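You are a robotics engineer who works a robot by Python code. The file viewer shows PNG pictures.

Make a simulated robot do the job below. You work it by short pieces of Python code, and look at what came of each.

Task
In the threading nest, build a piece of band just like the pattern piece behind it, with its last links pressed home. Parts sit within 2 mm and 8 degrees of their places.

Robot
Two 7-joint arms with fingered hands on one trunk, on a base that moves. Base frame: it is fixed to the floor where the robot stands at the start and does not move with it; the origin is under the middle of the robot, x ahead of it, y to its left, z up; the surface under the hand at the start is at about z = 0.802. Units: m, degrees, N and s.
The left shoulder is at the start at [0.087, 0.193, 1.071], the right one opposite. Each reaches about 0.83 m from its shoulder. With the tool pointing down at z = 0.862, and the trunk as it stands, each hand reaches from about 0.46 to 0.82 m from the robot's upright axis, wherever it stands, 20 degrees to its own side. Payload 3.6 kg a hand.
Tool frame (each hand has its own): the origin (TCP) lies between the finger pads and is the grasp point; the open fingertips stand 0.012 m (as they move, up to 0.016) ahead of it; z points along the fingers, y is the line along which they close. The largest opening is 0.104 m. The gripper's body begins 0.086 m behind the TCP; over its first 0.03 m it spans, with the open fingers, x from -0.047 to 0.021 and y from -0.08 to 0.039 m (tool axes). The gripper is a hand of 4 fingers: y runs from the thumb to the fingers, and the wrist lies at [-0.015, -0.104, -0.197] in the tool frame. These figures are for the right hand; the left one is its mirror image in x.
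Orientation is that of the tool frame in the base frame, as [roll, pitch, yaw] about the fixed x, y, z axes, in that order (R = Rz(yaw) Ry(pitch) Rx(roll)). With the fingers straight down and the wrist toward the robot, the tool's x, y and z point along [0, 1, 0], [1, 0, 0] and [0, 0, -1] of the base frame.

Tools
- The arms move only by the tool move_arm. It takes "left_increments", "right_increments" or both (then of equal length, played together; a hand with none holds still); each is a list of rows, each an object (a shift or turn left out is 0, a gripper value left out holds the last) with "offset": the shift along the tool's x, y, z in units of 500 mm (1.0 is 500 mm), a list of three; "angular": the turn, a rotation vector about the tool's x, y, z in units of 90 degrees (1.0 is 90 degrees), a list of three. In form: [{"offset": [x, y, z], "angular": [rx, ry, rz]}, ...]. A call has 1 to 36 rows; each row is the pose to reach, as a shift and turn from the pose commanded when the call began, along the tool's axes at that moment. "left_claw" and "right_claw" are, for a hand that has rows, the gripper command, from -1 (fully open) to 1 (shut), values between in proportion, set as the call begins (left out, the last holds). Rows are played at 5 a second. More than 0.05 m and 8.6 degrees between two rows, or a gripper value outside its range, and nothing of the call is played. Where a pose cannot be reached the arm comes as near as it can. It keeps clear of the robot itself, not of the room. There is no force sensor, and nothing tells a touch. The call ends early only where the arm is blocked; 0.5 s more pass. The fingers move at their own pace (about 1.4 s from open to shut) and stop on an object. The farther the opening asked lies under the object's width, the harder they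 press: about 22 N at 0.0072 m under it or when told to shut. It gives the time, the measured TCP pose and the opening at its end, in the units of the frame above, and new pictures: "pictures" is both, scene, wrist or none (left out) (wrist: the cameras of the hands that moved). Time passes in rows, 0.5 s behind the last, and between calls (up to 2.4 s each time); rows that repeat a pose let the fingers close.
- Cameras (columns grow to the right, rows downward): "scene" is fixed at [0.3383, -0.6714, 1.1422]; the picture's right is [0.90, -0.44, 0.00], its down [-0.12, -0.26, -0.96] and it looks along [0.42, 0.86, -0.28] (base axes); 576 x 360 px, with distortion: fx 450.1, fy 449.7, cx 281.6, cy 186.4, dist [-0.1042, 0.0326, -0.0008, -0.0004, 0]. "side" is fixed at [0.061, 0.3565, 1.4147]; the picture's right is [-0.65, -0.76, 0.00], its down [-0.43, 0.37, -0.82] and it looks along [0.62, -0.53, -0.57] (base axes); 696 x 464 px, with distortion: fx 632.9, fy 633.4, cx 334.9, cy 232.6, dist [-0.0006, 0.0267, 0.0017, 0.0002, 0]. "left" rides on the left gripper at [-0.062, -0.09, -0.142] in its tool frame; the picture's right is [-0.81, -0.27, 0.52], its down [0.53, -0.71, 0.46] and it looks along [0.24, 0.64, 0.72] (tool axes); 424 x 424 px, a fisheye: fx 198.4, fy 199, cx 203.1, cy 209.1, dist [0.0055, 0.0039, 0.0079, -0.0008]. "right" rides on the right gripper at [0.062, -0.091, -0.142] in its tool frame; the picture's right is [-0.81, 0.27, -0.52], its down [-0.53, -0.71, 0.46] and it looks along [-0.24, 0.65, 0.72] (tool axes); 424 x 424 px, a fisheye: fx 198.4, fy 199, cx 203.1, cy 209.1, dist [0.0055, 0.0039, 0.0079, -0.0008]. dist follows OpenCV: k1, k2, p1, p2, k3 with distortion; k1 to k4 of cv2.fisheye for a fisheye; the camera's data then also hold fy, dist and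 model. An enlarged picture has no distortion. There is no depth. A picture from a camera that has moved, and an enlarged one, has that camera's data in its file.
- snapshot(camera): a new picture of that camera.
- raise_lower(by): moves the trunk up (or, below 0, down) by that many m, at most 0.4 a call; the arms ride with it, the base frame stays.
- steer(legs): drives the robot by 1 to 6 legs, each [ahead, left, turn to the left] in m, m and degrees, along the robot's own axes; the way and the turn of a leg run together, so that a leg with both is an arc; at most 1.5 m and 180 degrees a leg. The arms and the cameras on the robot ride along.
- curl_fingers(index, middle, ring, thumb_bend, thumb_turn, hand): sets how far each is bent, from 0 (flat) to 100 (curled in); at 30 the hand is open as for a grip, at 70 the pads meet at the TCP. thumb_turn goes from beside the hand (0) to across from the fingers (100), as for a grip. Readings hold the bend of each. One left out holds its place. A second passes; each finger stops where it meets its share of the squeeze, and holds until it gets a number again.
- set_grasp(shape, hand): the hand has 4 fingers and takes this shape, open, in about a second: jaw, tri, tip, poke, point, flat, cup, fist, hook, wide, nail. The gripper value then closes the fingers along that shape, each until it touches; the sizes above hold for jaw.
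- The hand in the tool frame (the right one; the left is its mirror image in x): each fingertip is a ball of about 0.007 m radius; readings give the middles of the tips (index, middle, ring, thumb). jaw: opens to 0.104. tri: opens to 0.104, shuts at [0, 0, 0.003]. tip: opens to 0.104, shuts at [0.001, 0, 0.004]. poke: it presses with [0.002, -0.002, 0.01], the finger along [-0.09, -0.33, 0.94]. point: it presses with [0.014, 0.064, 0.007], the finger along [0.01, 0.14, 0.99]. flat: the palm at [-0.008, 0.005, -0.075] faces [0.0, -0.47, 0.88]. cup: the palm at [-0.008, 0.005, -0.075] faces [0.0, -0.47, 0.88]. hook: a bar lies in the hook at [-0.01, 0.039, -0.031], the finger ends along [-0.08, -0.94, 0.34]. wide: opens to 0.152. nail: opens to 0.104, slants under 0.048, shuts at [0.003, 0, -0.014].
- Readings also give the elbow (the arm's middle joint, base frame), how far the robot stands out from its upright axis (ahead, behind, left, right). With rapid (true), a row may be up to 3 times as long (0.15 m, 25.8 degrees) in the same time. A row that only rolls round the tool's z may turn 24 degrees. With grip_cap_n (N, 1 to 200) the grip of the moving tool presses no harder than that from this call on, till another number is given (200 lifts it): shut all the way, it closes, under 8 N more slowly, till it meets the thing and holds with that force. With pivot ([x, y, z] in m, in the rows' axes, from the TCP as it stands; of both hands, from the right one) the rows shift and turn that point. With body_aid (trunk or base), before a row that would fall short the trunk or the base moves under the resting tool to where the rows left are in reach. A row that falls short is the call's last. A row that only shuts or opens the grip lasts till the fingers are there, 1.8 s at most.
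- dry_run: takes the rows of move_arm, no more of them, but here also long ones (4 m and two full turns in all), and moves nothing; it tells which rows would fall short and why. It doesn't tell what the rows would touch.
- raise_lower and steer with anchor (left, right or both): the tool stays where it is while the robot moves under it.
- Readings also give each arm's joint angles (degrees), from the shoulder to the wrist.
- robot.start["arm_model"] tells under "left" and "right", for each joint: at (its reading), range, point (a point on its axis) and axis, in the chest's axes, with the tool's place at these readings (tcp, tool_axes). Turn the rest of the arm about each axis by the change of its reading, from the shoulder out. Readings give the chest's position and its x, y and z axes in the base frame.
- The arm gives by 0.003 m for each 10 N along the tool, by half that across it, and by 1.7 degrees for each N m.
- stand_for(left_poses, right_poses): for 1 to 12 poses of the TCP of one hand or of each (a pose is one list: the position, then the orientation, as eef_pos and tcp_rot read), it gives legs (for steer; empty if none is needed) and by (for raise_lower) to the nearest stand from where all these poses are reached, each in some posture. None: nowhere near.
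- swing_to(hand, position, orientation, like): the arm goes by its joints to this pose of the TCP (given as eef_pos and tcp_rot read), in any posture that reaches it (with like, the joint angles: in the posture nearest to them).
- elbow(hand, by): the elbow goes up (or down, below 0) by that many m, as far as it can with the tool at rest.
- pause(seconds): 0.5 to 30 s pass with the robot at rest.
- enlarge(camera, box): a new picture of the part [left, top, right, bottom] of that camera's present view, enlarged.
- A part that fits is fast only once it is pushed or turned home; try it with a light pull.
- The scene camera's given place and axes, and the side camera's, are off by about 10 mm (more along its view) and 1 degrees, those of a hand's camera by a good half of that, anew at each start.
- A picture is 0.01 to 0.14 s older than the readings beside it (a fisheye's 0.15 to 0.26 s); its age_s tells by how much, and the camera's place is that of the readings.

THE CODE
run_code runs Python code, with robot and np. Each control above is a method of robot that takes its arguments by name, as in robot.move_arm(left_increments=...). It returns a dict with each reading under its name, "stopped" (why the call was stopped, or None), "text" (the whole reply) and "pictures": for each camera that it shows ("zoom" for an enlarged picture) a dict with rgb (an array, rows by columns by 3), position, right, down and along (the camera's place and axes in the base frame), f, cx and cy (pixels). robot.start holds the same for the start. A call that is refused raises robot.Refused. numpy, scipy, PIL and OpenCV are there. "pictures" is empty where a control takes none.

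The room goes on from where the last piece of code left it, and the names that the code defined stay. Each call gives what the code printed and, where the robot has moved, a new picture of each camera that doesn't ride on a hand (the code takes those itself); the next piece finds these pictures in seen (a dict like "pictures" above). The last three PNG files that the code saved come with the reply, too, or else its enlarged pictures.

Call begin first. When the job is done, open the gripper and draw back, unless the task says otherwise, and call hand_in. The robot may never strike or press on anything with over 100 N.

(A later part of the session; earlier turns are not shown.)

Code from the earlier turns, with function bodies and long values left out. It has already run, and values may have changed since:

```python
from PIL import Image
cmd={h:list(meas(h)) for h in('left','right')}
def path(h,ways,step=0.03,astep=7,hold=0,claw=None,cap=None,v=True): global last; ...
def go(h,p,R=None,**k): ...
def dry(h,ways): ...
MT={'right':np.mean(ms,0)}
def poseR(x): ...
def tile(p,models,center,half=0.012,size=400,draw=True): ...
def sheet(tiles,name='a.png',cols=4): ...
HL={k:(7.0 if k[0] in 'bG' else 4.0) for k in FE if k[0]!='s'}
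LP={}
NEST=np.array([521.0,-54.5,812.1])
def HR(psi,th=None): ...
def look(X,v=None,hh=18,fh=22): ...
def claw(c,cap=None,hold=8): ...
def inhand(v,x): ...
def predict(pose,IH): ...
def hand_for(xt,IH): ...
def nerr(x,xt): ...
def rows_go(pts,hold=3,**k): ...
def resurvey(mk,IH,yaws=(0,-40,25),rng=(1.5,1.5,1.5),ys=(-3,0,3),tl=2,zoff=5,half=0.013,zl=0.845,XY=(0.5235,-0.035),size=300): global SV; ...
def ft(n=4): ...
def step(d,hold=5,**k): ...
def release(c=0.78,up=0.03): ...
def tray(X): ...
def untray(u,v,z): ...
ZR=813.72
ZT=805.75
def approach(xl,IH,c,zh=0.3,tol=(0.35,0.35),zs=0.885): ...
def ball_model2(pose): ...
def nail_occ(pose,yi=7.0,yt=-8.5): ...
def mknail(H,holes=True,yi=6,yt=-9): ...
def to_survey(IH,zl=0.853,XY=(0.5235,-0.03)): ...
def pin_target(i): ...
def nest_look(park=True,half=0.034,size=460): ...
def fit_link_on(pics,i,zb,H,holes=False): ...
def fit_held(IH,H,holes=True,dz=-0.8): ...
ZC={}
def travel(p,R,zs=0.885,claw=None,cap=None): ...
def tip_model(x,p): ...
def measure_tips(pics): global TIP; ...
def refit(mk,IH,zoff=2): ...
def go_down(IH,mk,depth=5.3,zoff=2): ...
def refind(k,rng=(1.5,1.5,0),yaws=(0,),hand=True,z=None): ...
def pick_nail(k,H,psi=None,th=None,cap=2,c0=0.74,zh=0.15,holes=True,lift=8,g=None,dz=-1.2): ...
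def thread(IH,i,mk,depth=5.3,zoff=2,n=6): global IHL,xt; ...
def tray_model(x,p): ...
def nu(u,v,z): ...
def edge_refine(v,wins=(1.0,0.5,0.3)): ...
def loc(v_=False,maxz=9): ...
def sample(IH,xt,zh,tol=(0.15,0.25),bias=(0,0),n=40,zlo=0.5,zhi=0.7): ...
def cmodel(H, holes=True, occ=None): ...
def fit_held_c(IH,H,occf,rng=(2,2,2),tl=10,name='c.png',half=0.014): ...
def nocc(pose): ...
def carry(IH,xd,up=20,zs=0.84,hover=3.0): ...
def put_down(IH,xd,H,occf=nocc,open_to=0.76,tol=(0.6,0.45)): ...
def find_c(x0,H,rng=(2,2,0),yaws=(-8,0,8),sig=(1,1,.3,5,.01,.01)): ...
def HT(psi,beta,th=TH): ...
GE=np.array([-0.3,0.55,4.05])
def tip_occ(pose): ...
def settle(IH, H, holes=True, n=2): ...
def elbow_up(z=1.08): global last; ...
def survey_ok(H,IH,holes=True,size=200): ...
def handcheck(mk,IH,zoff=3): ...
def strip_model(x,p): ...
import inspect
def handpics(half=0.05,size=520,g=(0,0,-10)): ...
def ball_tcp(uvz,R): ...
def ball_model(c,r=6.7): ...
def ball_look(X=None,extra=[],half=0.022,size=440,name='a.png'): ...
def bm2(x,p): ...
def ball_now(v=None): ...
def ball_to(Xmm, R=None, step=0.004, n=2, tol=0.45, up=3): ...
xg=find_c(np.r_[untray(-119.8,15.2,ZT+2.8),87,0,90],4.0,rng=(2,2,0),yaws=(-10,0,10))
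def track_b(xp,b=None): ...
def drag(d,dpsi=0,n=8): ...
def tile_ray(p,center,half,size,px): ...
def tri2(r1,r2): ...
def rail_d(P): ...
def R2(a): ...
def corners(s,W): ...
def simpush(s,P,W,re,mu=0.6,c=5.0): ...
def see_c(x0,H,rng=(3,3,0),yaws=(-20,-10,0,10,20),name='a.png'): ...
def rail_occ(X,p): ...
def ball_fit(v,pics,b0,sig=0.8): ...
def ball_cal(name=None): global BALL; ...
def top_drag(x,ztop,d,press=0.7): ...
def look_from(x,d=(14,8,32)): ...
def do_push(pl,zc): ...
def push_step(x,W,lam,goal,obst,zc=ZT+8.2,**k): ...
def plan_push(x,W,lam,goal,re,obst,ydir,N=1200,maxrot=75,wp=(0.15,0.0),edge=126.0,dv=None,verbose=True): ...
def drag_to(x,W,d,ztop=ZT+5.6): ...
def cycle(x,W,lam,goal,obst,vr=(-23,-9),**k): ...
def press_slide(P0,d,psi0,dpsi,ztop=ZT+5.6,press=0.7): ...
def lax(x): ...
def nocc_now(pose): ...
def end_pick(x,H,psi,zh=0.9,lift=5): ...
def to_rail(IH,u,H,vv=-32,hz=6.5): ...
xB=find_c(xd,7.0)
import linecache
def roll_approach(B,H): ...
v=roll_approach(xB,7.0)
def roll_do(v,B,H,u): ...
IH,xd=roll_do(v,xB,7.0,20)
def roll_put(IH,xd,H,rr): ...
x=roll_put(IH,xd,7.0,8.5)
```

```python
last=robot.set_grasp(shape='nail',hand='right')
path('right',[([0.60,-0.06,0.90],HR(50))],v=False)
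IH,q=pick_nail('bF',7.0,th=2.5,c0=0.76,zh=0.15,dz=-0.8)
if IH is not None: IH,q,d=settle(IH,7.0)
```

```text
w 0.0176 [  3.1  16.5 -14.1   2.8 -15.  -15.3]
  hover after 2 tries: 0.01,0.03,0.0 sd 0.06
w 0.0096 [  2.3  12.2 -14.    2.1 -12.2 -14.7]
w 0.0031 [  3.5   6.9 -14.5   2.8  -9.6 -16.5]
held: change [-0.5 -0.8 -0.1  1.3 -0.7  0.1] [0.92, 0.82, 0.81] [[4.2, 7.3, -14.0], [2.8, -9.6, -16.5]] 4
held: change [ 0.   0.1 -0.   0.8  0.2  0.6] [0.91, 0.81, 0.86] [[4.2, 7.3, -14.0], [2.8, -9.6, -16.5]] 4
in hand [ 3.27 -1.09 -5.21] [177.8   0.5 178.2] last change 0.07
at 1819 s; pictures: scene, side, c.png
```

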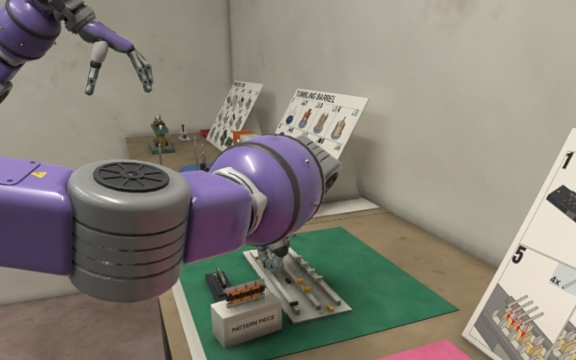

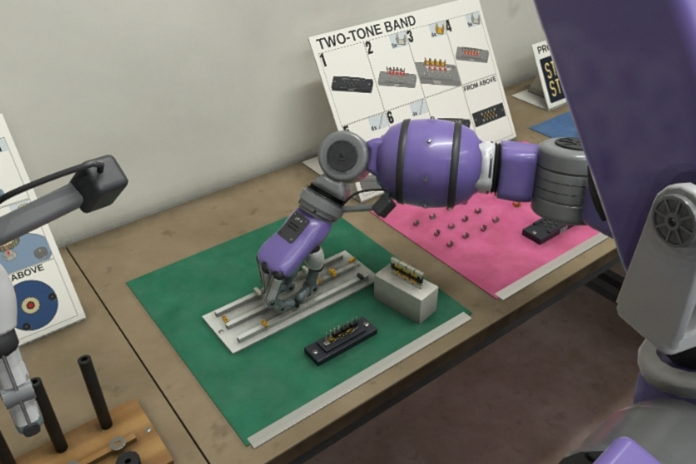

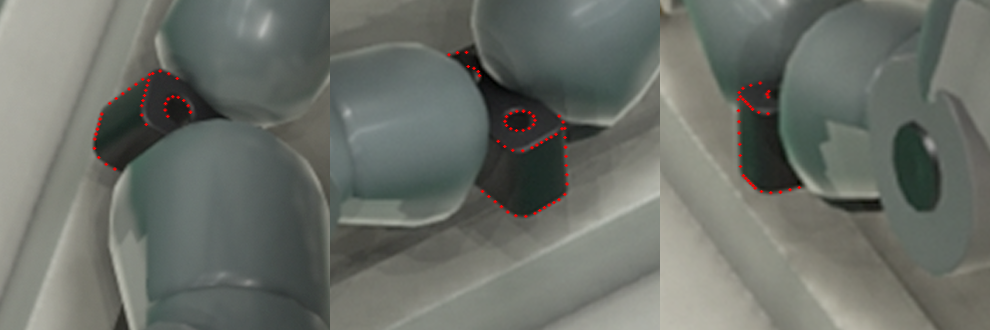

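```python
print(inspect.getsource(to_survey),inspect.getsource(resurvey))
IH,mk,ok=survey_ok(7.0,IH);print(ok)
```

```text
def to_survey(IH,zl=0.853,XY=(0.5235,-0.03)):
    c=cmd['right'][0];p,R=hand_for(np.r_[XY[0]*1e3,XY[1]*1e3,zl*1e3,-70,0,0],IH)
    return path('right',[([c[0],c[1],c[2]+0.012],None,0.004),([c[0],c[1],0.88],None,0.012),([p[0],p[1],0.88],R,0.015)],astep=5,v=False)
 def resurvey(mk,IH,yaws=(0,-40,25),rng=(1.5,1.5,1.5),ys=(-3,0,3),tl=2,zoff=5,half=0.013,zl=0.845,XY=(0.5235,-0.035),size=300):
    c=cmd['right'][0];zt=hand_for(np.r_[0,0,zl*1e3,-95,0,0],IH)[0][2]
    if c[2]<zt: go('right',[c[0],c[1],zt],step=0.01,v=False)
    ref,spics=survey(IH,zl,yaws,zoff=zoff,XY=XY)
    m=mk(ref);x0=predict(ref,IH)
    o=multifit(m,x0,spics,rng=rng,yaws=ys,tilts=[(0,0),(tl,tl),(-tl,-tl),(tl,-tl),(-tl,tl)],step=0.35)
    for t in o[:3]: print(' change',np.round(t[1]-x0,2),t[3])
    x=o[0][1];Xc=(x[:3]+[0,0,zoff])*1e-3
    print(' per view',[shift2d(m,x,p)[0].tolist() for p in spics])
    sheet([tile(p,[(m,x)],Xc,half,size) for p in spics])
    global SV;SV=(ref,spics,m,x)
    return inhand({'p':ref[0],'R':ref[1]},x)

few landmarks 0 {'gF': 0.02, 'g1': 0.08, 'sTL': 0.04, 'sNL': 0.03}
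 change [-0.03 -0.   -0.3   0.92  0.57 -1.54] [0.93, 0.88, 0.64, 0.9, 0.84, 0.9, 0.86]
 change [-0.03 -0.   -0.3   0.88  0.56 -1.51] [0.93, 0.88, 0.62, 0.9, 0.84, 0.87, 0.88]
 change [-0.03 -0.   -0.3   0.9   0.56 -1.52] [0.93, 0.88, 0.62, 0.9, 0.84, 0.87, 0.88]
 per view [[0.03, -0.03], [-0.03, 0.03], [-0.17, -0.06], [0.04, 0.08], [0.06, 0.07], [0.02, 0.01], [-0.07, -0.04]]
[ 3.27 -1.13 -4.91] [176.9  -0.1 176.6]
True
at 1830 s; pictures: scene, side, a.png, b.png
```

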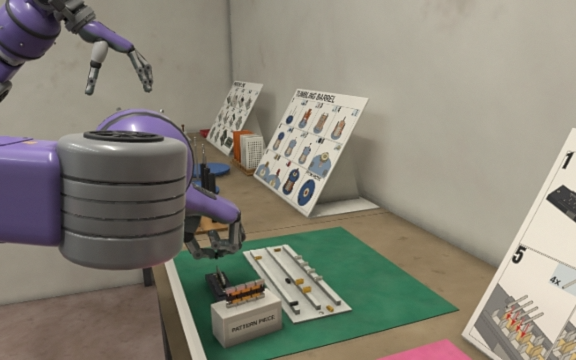

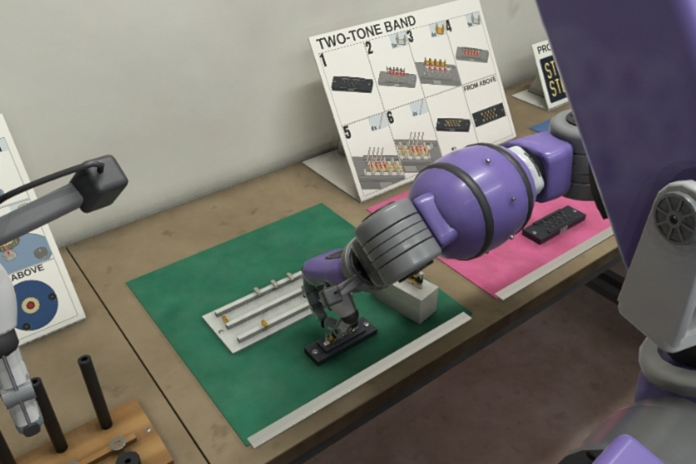

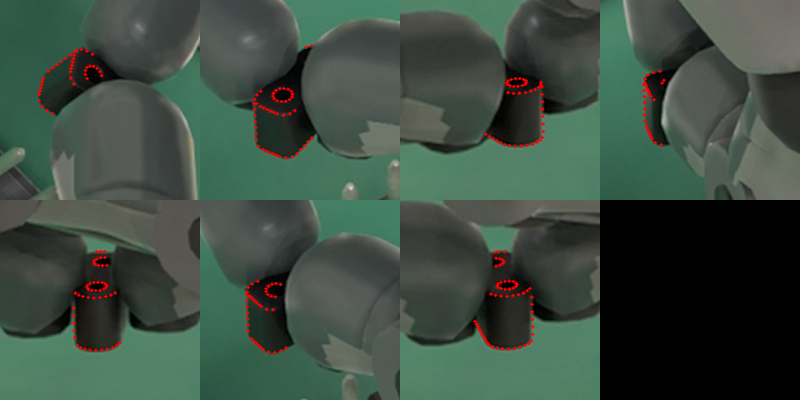

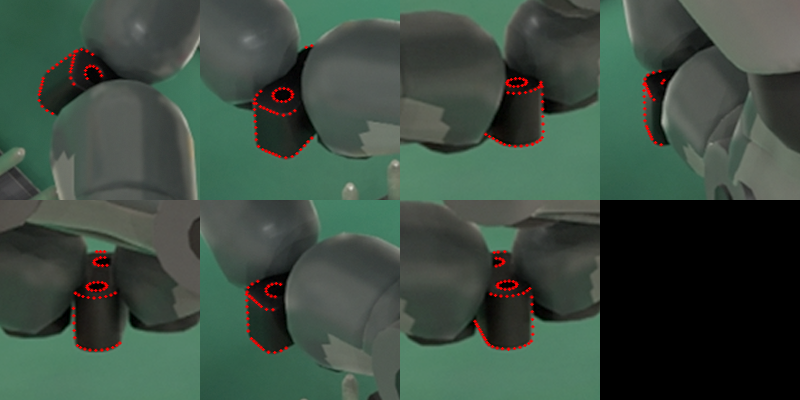

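```python
ok=thread(IH,6,mk,depth=6.0,zoff=3);print(ok)
```

```text
hover after 1 tries: -0.01,0.01,0.6 sd 0.14
by hand [-0.01  0.01  2.39 -0.08  0.02 -0.22] seen [-0.06 -0.29  2.   -0.31  0.15 -0.34] [0.89, 0.85, 0.76]
  hover after 1 tries: -0.17,0.13,0.2 sd 0.14
by hand [-0.17  0.13  2.01 -0.25  0.2  -0.37] seen [-0.23  0.18  1.9  -0.4   0.15 -0.57] [0.87, 0.84, 0.83]
  down -0.34,0.30,0.7 | -0.27,0.21,-0.3 | -0.25,0.24,-1.7
by hand [-0.25  0.24 -1.65 -0.45  0.12 -0.52] seen [-0.16  0.11 -1.44 -0.06 -0.03 -0.4 ] [0.81, 0.87, 0.8]
by hand [-0.13  0.17 -5.74 -0.43  0.13 -0.54] seen [-0.05  0.02 -5.59 -0.06 -0.39 -0.  ] [0.72, 0.83, 0.76]
True
at 1844 s; pictures: scene, side, a.png
```

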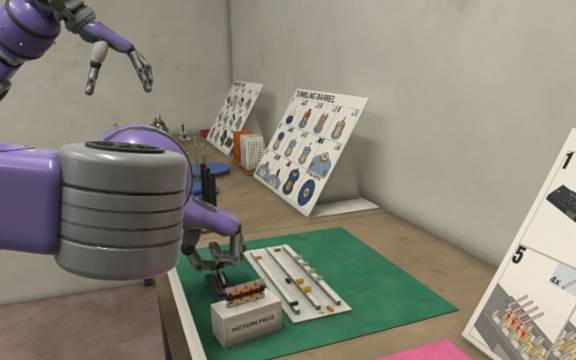

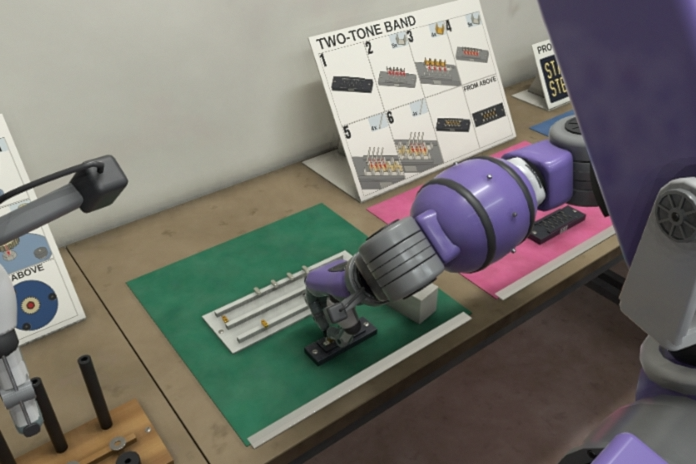

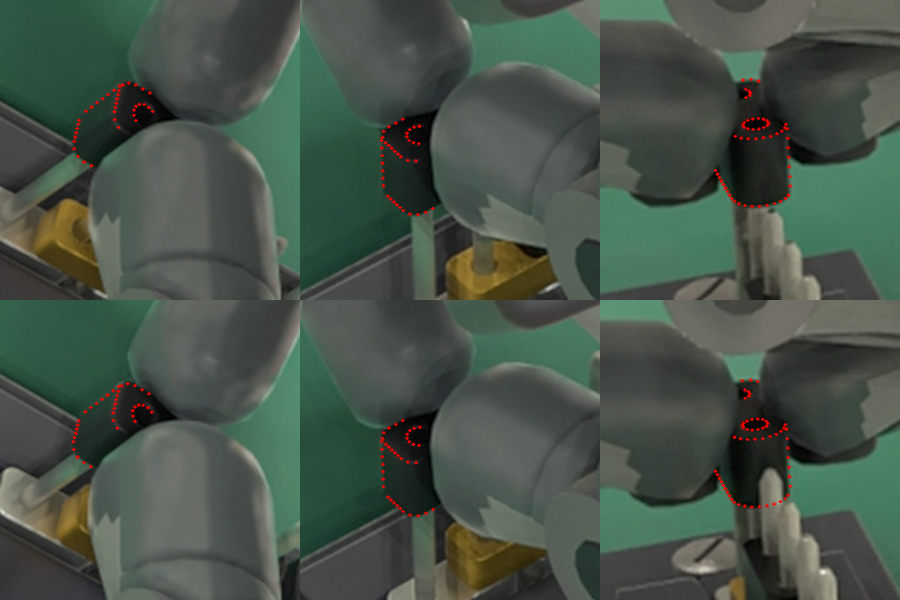

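```python
release(0.8,0.03); pics=nest_look(half=0.034,size=520)
for i in (0,2,4,6): fit_link_on(pics,i,NEST[2]+9,7.0)
measure_tips(pics)
```

```text
w 0.0053 [  4.1  10.2 -14.6   3.   -9.3 -15. ]
w 0.0102 [  2.8  13.1 -13.7   2.8 -12.9 -15.2]
link on 0 [ 0.31 -0.19  0.35 -0.73  3.72  0.94] [0.43, 0.76, 0.68]
link on 2 [-0.1   0.14  0.37  0.32  0.4   0.63] [0.6, 0.76, 0.47]
link on 4 [ 0.04  0.16  0.38 -0.44  0.38  1.02] [0.67, 0.69, 0.55]
link on 6 [-0.21 -0.1   0.3   1.77 -2.58  0.53] [0.49, 0.88, 0.58]
tips u [-0.12 -0.09  0.12  0.09  0.38  0.32  0.13  0.11] v [0.05 0.02 0.27 0.25 0.23 0.12 0.27 0.15] z [ 0.   0.  -0.  -0.  -0.1 -0.2 -0.2  0.2]
at 1850 s; pictures: scene, side, a.png
```

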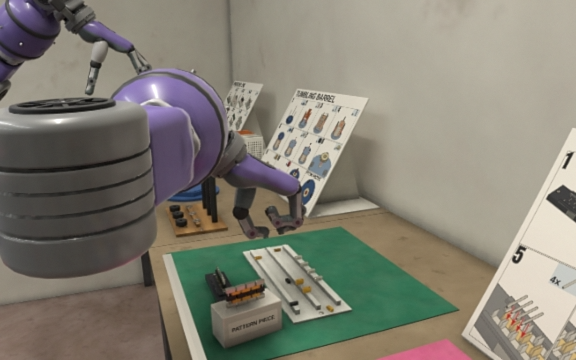

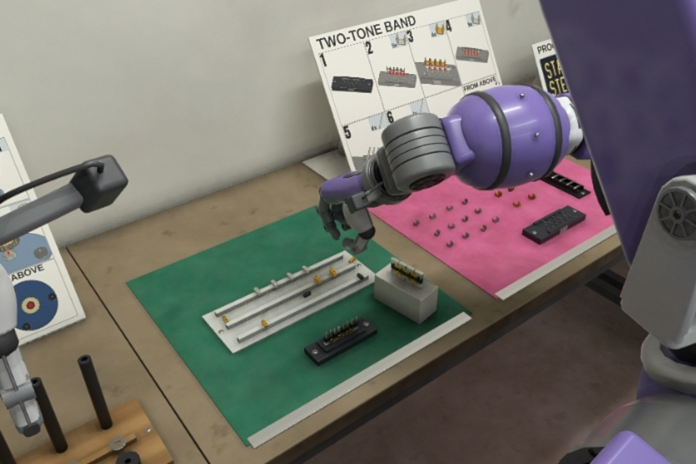

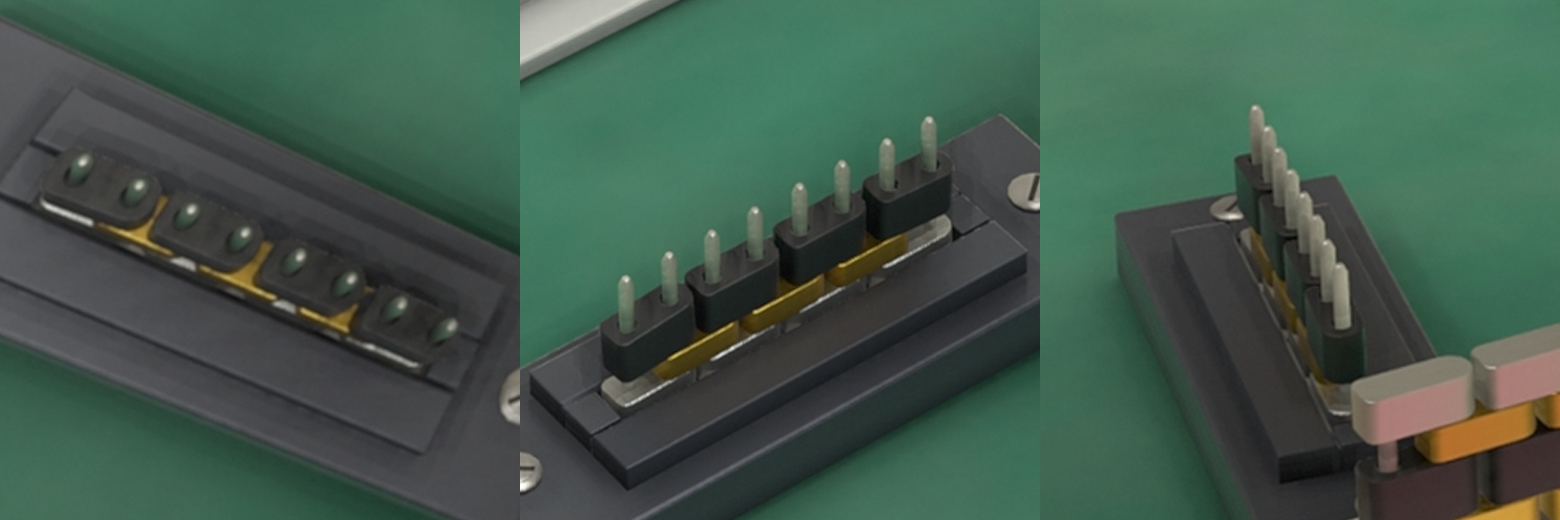

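```python
go('right',[0.625,-0.165,0.875],HR(30),hold=5,v=False);elbow_up()
xg=find_c(xg,4.0,rng=(1,1,0),yaws=(0,));xg[2]=ZT+2.8
claw(0.54,2,4);go('right',[0.63,-0.17,0.865],HR(60),v=False)
IH=end_pick(xg,4.0,90.0)
```

```text
[ 639.05 -183.05  808.41   96.42    0.     90.  ] [0.61, 0.84, 0.85] tray [-117.81   14.23  808.41]
w 0.0238 [  1.1  19.  -13.2   3.  -20.2 -14.6]
elbow [0.3751, -0.3045, 1.0781] None
  hover after 3 tries: 0.09,0.25,0.2 sd 0.16
w 0.0167 [  2.9  15.6 -13.6   3.  -16.4 -15.5]
w 0.0074 [  2.9   9.3 -13.1   1.3 -13.9 -15.1]
held [ 639.2 -185.5  812.2   95.9   -1.    93.2] change [ 0.3 -2.2 -1.1 -0.5 -1.1  3.2] [0.92, 0.72, 0.67] [[2.9, 9.3, -13.1], [1.3, -13.9, -15.1]] 0.16
[ 2.31 -1.09 -6.17]
at 1876 s; pictures: scene, side, a.png, b.png, c.png
```

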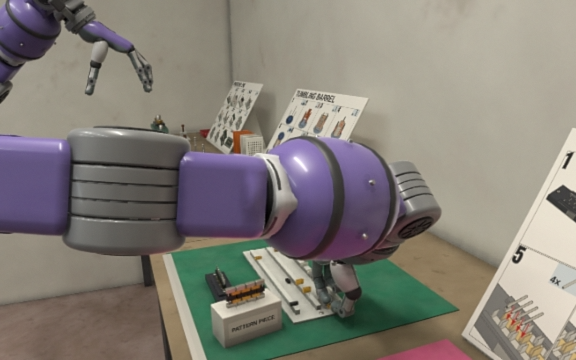

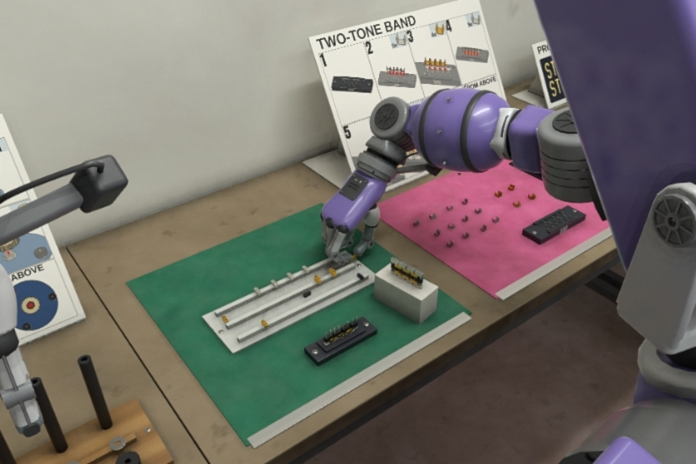

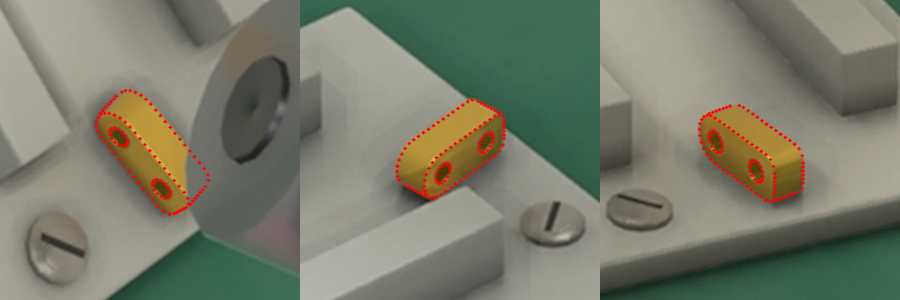

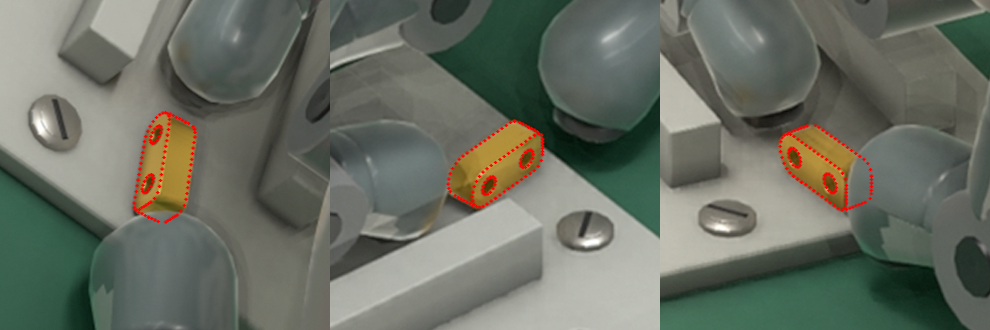

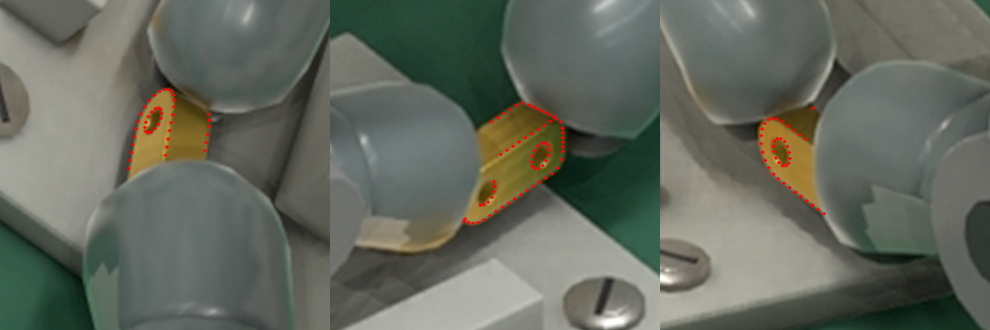

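```python
v=loc();xh=predict((v['p'],v['R']),IH);dz=xh[2]-(ZT+2.8);print(dz)
c=cmd['right'][0].copy();rows_go([c-[0,0,dz/2e3]]*2+[c-[0,0,(dz+0.3)*1e-3]],hold=4)
claw(0.62,2,6)
go('right',cmd['right'][0]+[0,0,0.02],step=0.005,hold=1,v=False)
go('right',[0.628,-0.160,0.86],HR(70),hold=5,v=False);elbow_up()
xg=find_c(np.r_[xh[:2],ZT+2.8,xh[3],0,90],4.0,rng=(1.6,1.6,0),yaws=(-6,0,6));xg[2]=ZT+2.8
IH=end_pick(xg,4.0,min(xg[3],92.0),zh=0.35)
```

```text
3.640491418222382
w 0.0198 [  1.5  18.1 -12.3   1.6 -18.  -15.1]
[ 639.48 -185.85  808.41   95.8     0.     90.  ] [0.55, 0.83, 0.83] tray [-120.56   14.9   808.41]
poor fix [0.1175 0.2723 0.3061] {'G2': 0.02, 'sTR': 0.15} 28
at 1887 s; pictures: scene, side, a.png
```

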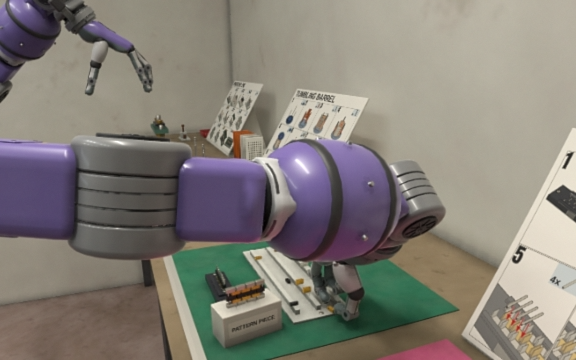

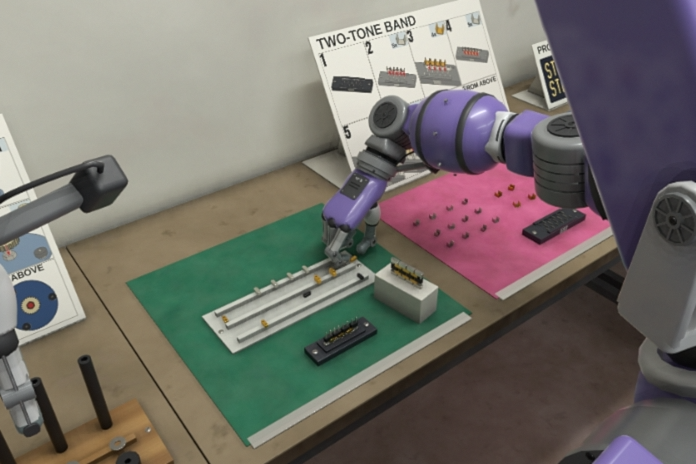

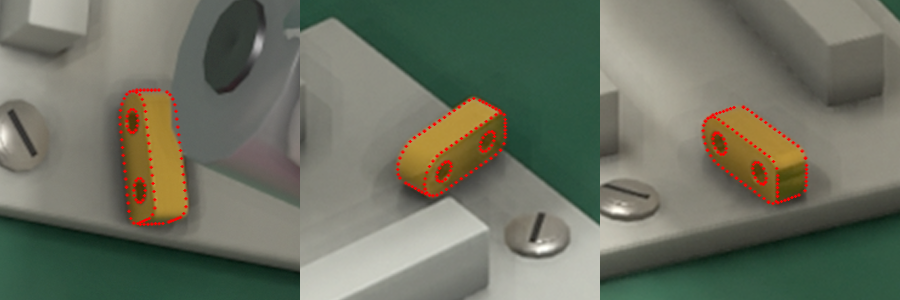

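```python
GEN=np.array([2.4,0.2,-5.45])
go('right',cmd['right'][0]+[0,0,0.006],hold=1,v=False)
ZC.clear()
IH=end_pick(xg,4.0,89.0,zh=0.35)
```

```text
hover after 1 tries: -0.23,0.41,-0.0 sd 0.21
w 0.0163 [  2.3  15.1 -14.1   2.5 -16.2 -14.6]
w 0.0093 [  2.9  10.  -14.    2.2 -13.  -15.1]
held [ 639.2 -187.3  812.8   94.4   -2.    93.3] change [-0.2 -1.5 -0.7 -1.4 -2.   3.3] [0.94, 0.71, 0.73] [[2.9, 10.0, -14.0], [2.2, -13.0, -15.1]] 0.21
[ 2.91 -1.12 -7.33]
at 1900 s; pictures: scene, side, b.png, c.png
```

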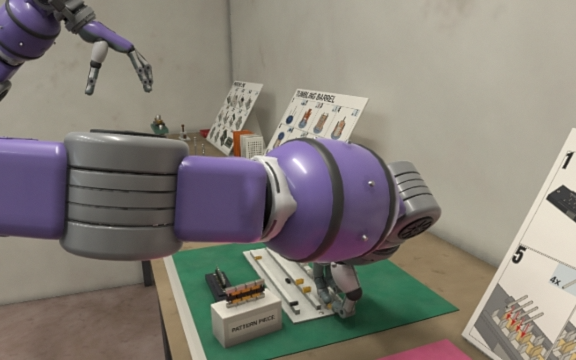

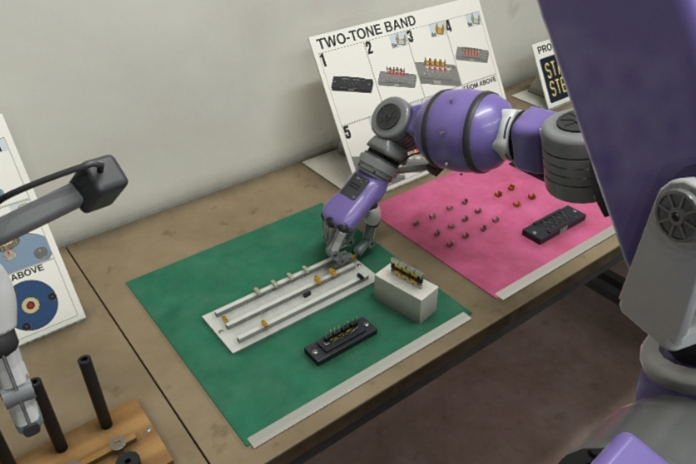

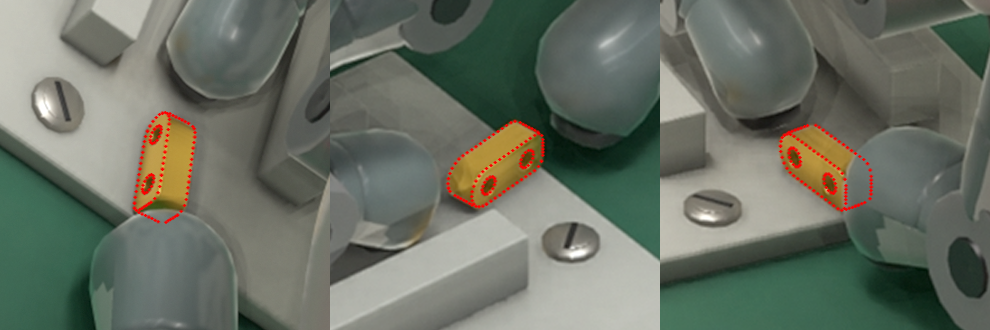

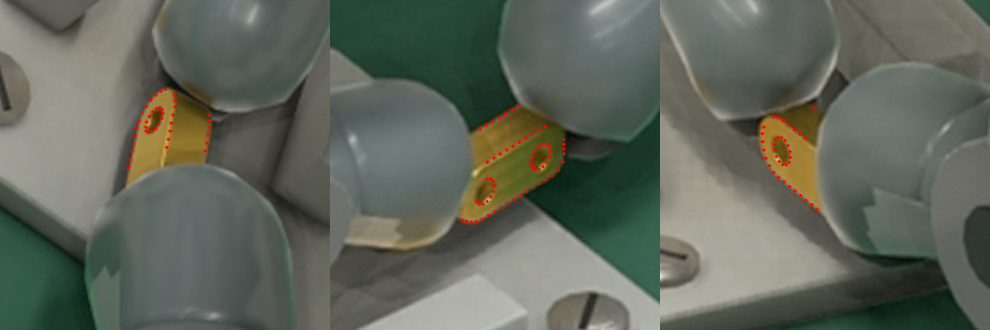

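```python
R=cmd['right'][1];c=cmd['right'][0].copy()
def pl_(u,vv,z): return (untray(u,vv,z)-R@IH[0])*1e-3
z=pl_(0,0,826.5)[2]
path('right',[([c[0],c[1],z],None,0.003),(pl_(-60,15,826.5),None,0.005),(pl_(25,12,826.5),None,0.005)],hold=3,v=False);print(ft(2))
if last['right_gripper_width']>0.005: IH,xd=to_rail(IH,25,4.0,hz=7.5)
```

```text
[[2.9, 10.0, -14.0], [2.2, -13.0, -15.1]]
tilt [ 0.01 -0.06 -1.  ]
held [605.2 -36.8 820.5  -3.8   2.8  86.4] change [ 0.3  0.  -0.1  1.4  2.9 -3.5] [1.0, 0.84, 0.65] [[2.6, 9.7, -14.1], [1.8, -12.7, -14.6]] 0.03
[ 3.   -0.86 -7.26]
at 1916 s; pictures: scene, side, c.png
```

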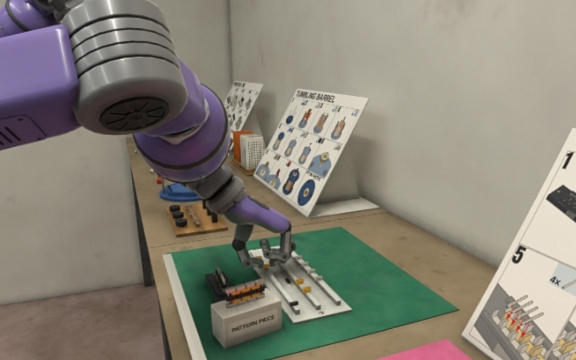

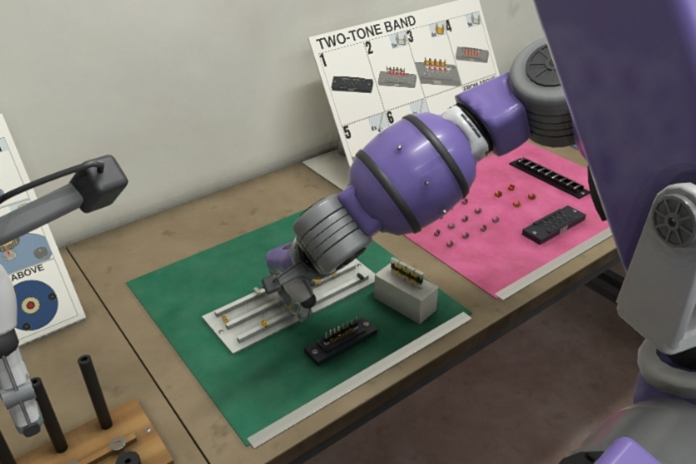

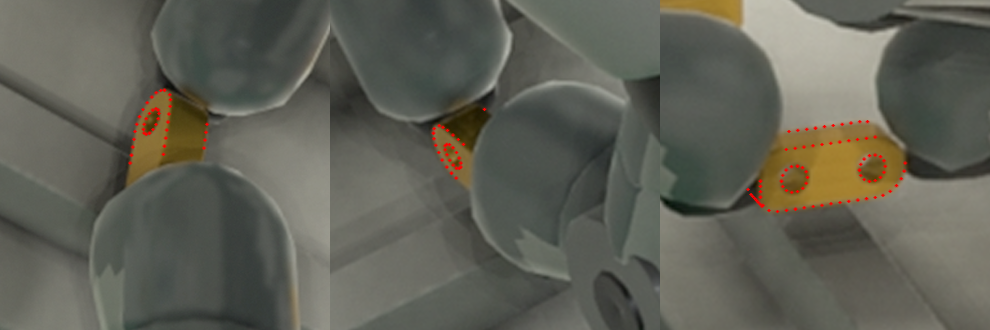

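```python
ok=put_down(IH,xd,4.0,open_to=0.58)
go('right',cmd['right'][0]+[0.012,-0.01,0.012],HR(10),hold=5,v=False);elbow_up()
xg=find_c(xd,4.0);Image.open('a.png').save('b.png')
if abs(xg[2]-816.5)<0.5 and abs(tray(xg)[1]+32)<1.5:
    go('right',cmd['right'][0]+[0,0,0.03],step=0.012,hold=1,v=False)
    last=robot.set_grasp(shape='tip',hand='right');claw(0.55,2,4)
    v=roll_approach(xg,4.0)
```

```text
hover after 3 tries: -0.17,0.30,0.1 sd 0.04
  put [-0.17  0.25  0.02  0.02 -0.06  0.25]
w 0.0081 [  2.6   9.7 -14.1   1.8 -12.7 -14.6]
w 0.0223 [  2.9  18.3 -14.    2.7 -19.6 -15.3]
[605.32 -36.8  816.43  -6.18   0.    90.  ] [0.76, 0.8, 0.75] tray [ 24.95 -32.12 816.43]
w 0.0235 [  1.   18.9   3.8   0.2 -20.1   3.2]
  hover after 1 tries: -0.21,-0.06,0.0 sd 0.06
[[0.1, 16.5, 4.1], [0.0, -18.3, 2.7]]
at 1944 s; pictures: scene, side, b.png, a.png
```

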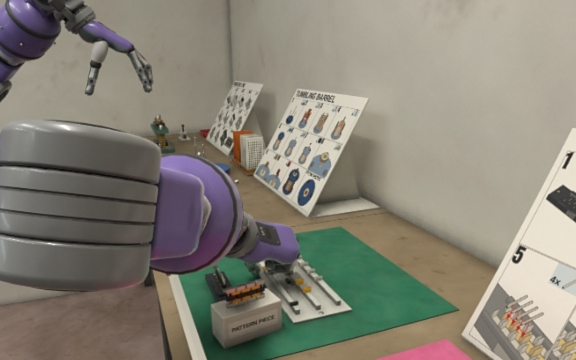

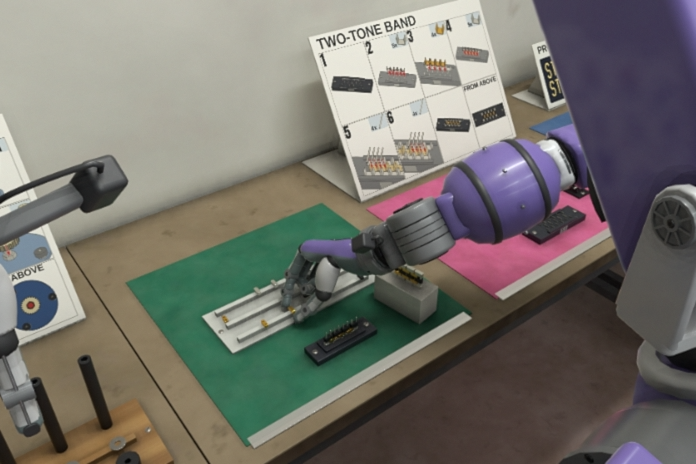

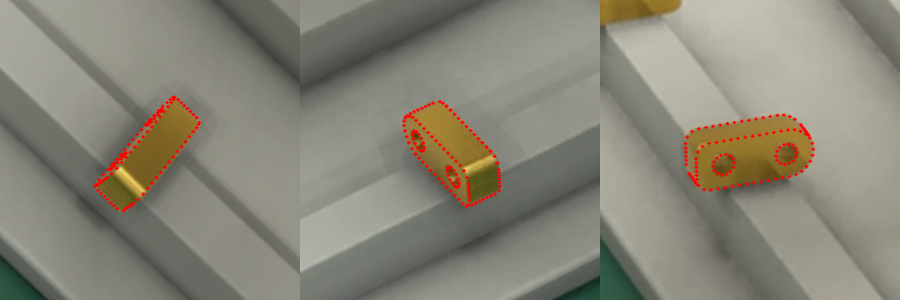

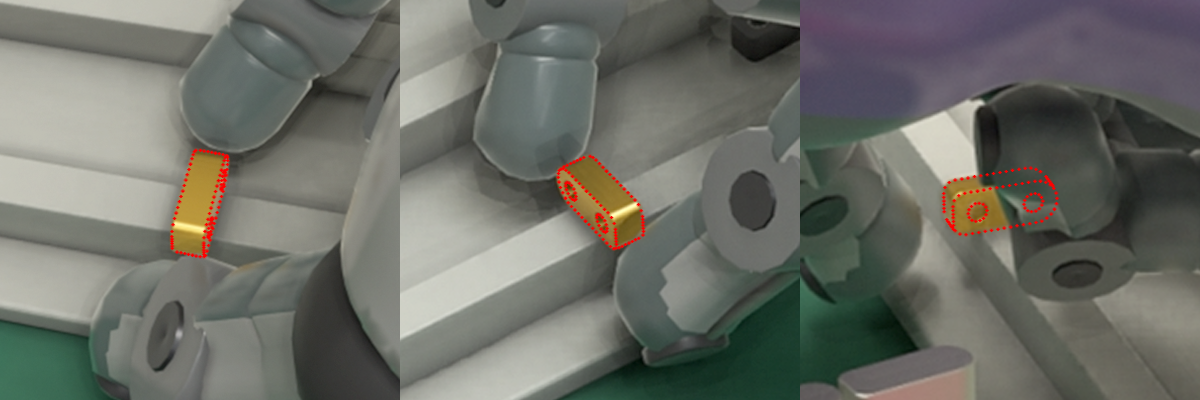

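```python
IH,xd=roll_do(v,xg,4.0,20)
```

```text
w 0.0119 [  0.7  10.3   4.3  -0.4 -13.8   3.3]
held [604.4 -36.9 822.8  -6.1   1.8  88.7] change [-1.  -0.1  0.2  0.1  1.8 -1.2] [0.7, 0.91, 0.42] [[0.7, 10.3, 4.3], [-0.4, -13.8, 3.3]] 0.06
every row is in reach
right fingertips at the last pose, as now bent (base frame): [[0.616, -0.041, 
camera [0.5134 0.1116 0.8543] wrist [0.4959 0.1052 0.9491]
right pos [ 0.6049 -0.0379  0.8262] err mm [-0.37  0.71 -0.79] rot err [-0.08  0.37 -0.16] w 0.0104
held [604.7 -41.7 823.7  -3.7  -0.8   2.9] change [-0.   0.1 -0.7  1.3 -0.9 -0. ] [0.69, 0.01, 0.79] [[0.7, 10.3, 4.3], [1.2, -14.3, 2.5]] 0.05
[-0.2557 -0.0592 -0.237 ] 201
at 1954 s; pictures: scene, side, b.png, c.png
```

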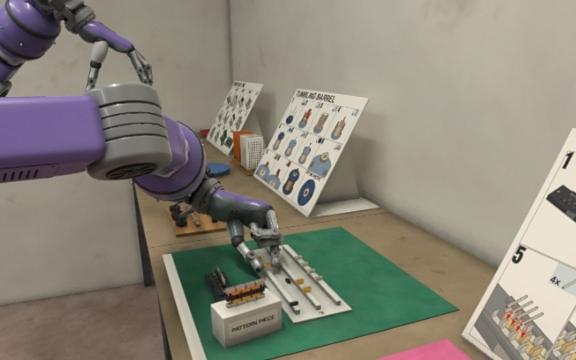

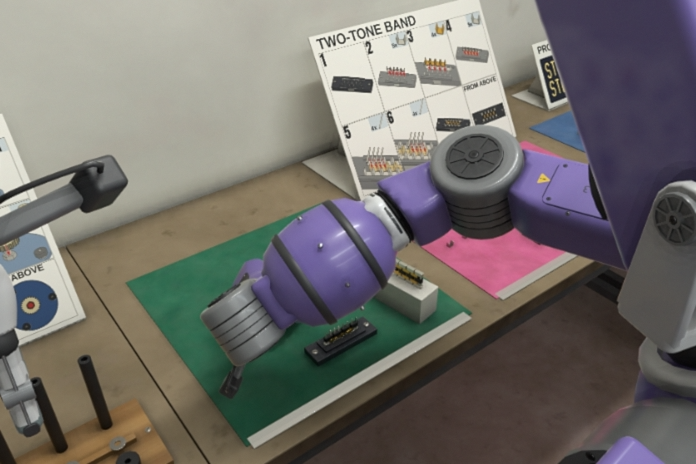

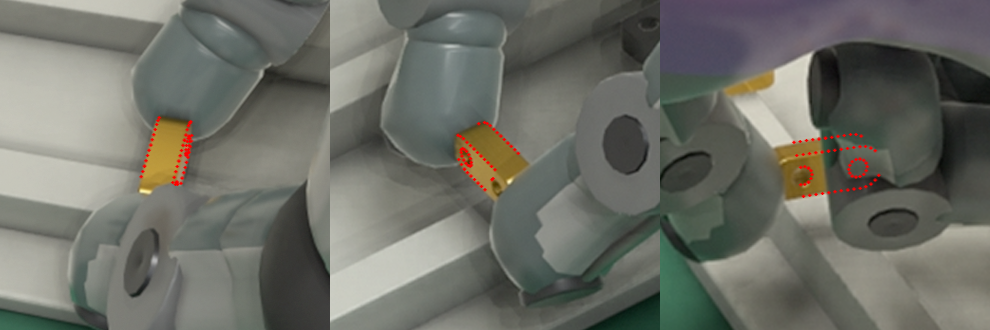

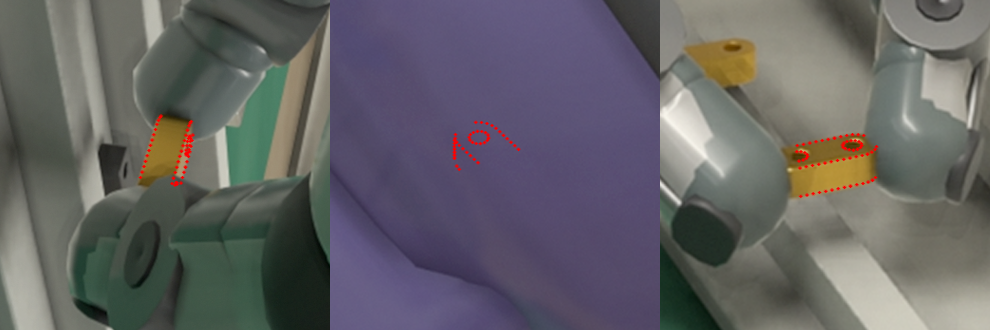

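```python
x=roll_put(IH,xd,4.0,3.0);Image.open('a.png').save('b.png')
if x is not None and abs(x[2]-815.72)<0.5:
    LP['gL']=x-[0,0,2.0,0,0,0];HL['gL']=4.0
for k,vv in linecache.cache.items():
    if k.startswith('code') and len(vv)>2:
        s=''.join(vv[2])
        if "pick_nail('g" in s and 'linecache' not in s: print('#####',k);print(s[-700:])
```

```text
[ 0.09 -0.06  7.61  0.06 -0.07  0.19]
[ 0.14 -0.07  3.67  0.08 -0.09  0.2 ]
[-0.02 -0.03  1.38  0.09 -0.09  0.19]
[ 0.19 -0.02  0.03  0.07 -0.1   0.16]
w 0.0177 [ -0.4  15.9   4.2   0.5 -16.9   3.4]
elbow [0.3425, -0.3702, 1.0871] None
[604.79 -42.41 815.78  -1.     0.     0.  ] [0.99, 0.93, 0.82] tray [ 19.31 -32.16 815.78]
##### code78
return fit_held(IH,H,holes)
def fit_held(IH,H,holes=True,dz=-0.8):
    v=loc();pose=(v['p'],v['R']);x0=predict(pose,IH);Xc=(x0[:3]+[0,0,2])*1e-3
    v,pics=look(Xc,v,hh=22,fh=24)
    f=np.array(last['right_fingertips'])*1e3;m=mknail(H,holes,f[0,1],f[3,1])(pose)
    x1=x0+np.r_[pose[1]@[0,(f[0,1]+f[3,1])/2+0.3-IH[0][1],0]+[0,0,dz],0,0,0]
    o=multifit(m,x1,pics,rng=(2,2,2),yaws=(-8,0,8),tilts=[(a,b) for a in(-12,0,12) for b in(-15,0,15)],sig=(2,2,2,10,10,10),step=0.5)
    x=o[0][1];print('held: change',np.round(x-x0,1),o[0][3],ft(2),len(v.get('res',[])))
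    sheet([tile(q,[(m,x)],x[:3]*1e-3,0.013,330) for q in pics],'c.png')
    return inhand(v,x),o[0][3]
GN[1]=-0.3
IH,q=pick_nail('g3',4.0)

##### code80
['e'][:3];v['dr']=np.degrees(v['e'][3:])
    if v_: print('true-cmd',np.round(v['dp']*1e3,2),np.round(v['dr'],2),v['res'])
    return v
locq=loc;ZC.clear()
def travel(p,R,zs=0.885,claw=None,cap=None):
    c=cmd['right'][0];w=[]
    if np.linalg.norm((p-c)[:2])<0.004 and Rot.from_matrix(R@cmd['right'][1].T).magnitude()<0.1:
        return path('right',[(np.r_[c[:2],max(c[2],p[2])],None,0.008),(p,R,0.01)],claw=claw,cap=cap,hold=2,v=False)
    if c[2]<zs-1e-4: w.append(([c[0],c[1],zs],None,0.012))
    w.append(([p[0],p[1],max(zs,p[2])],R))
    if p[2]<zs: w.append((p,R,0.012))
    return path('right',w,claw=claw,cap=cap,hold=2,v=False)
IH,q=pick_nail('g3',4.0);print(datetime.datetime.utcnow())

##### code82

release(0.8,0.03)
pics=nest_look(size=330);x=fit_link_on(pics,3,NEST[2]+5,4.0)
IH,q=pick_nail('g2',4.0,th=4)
at 1967 s; pictures: scene, side, a.png, b.png
```

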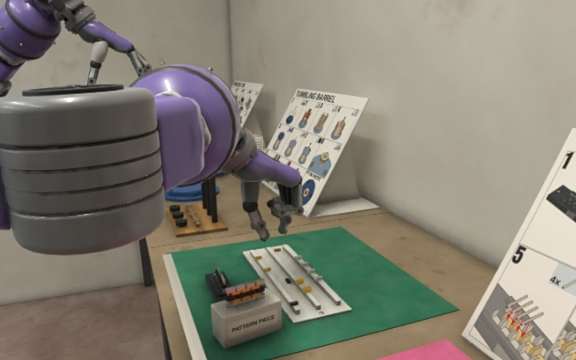

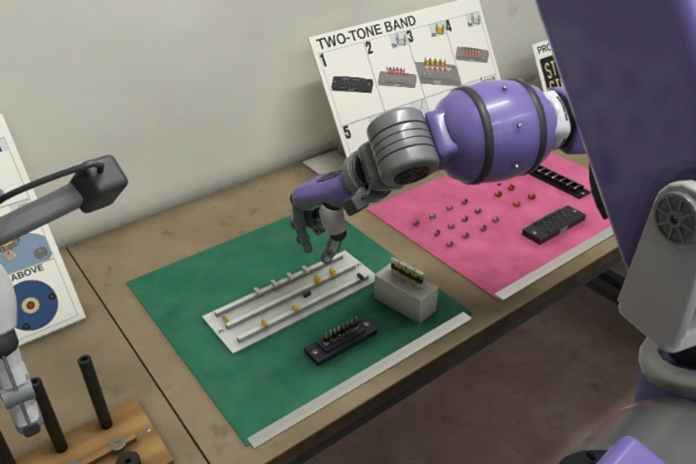

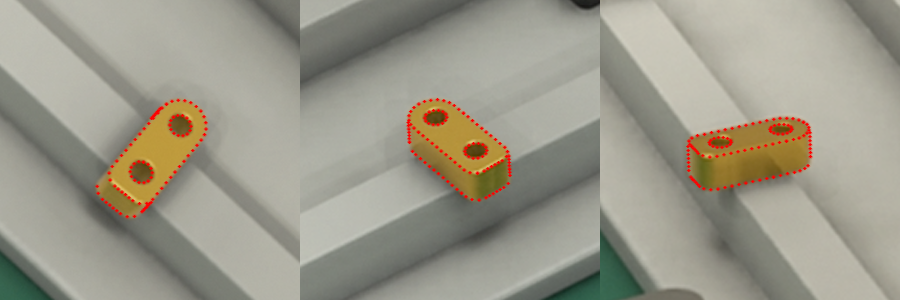

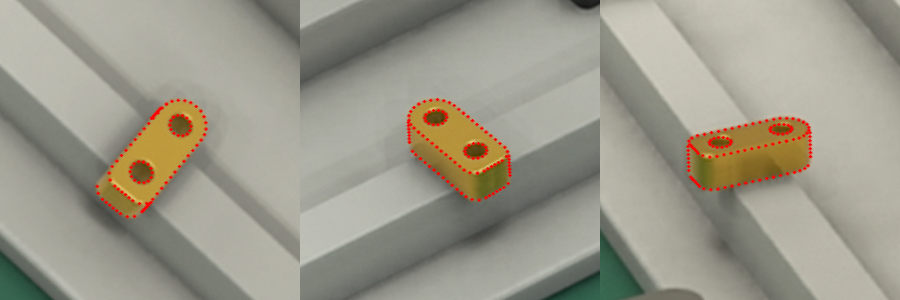

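```python
last=robot.set_grasp(shape='nail',hand='right')
path('right',[([0.60,-0.06,0.90],HR(50))],v=False)
IH,q=pick_nail('gL',4.0,th=3)
if IH is not None: IH,q,d=settle(IH,4.0)
```

```text
w 0.0184 [  2.7  16.8 -14.1   1.  -15.8 -15. ]
  hover after 7 tries: -0.44,-0.18,0.1 sd 0.06
w 0.0092 [  3.2  12.5 -12.9   2.3 -12.1 -14.8]
w 0.0003 [  4.1   5.7 -13.5   2.1 -10.8 -15.1]
held: change [-0.  -2.4 -1.1  1.7  2.9 -0.3] [0.8, 0.77, 0.83] [[4.1, 5.7, -13.5], [2.1, -10.8, -15.1]] 5
held: change [ 0.   0.  -0.   0.5 -0.3  0.3] [0.71, 0.78, 0.92] [[4.1, 5.7, -13.5], [2.1, -10.8, -15.1]] 5
in hand [ 2.51 -2.3  -4.21] [177.9  -2.3 176.7] last change 0.07
at 2005 s; pictures: scene, side, c.png
```

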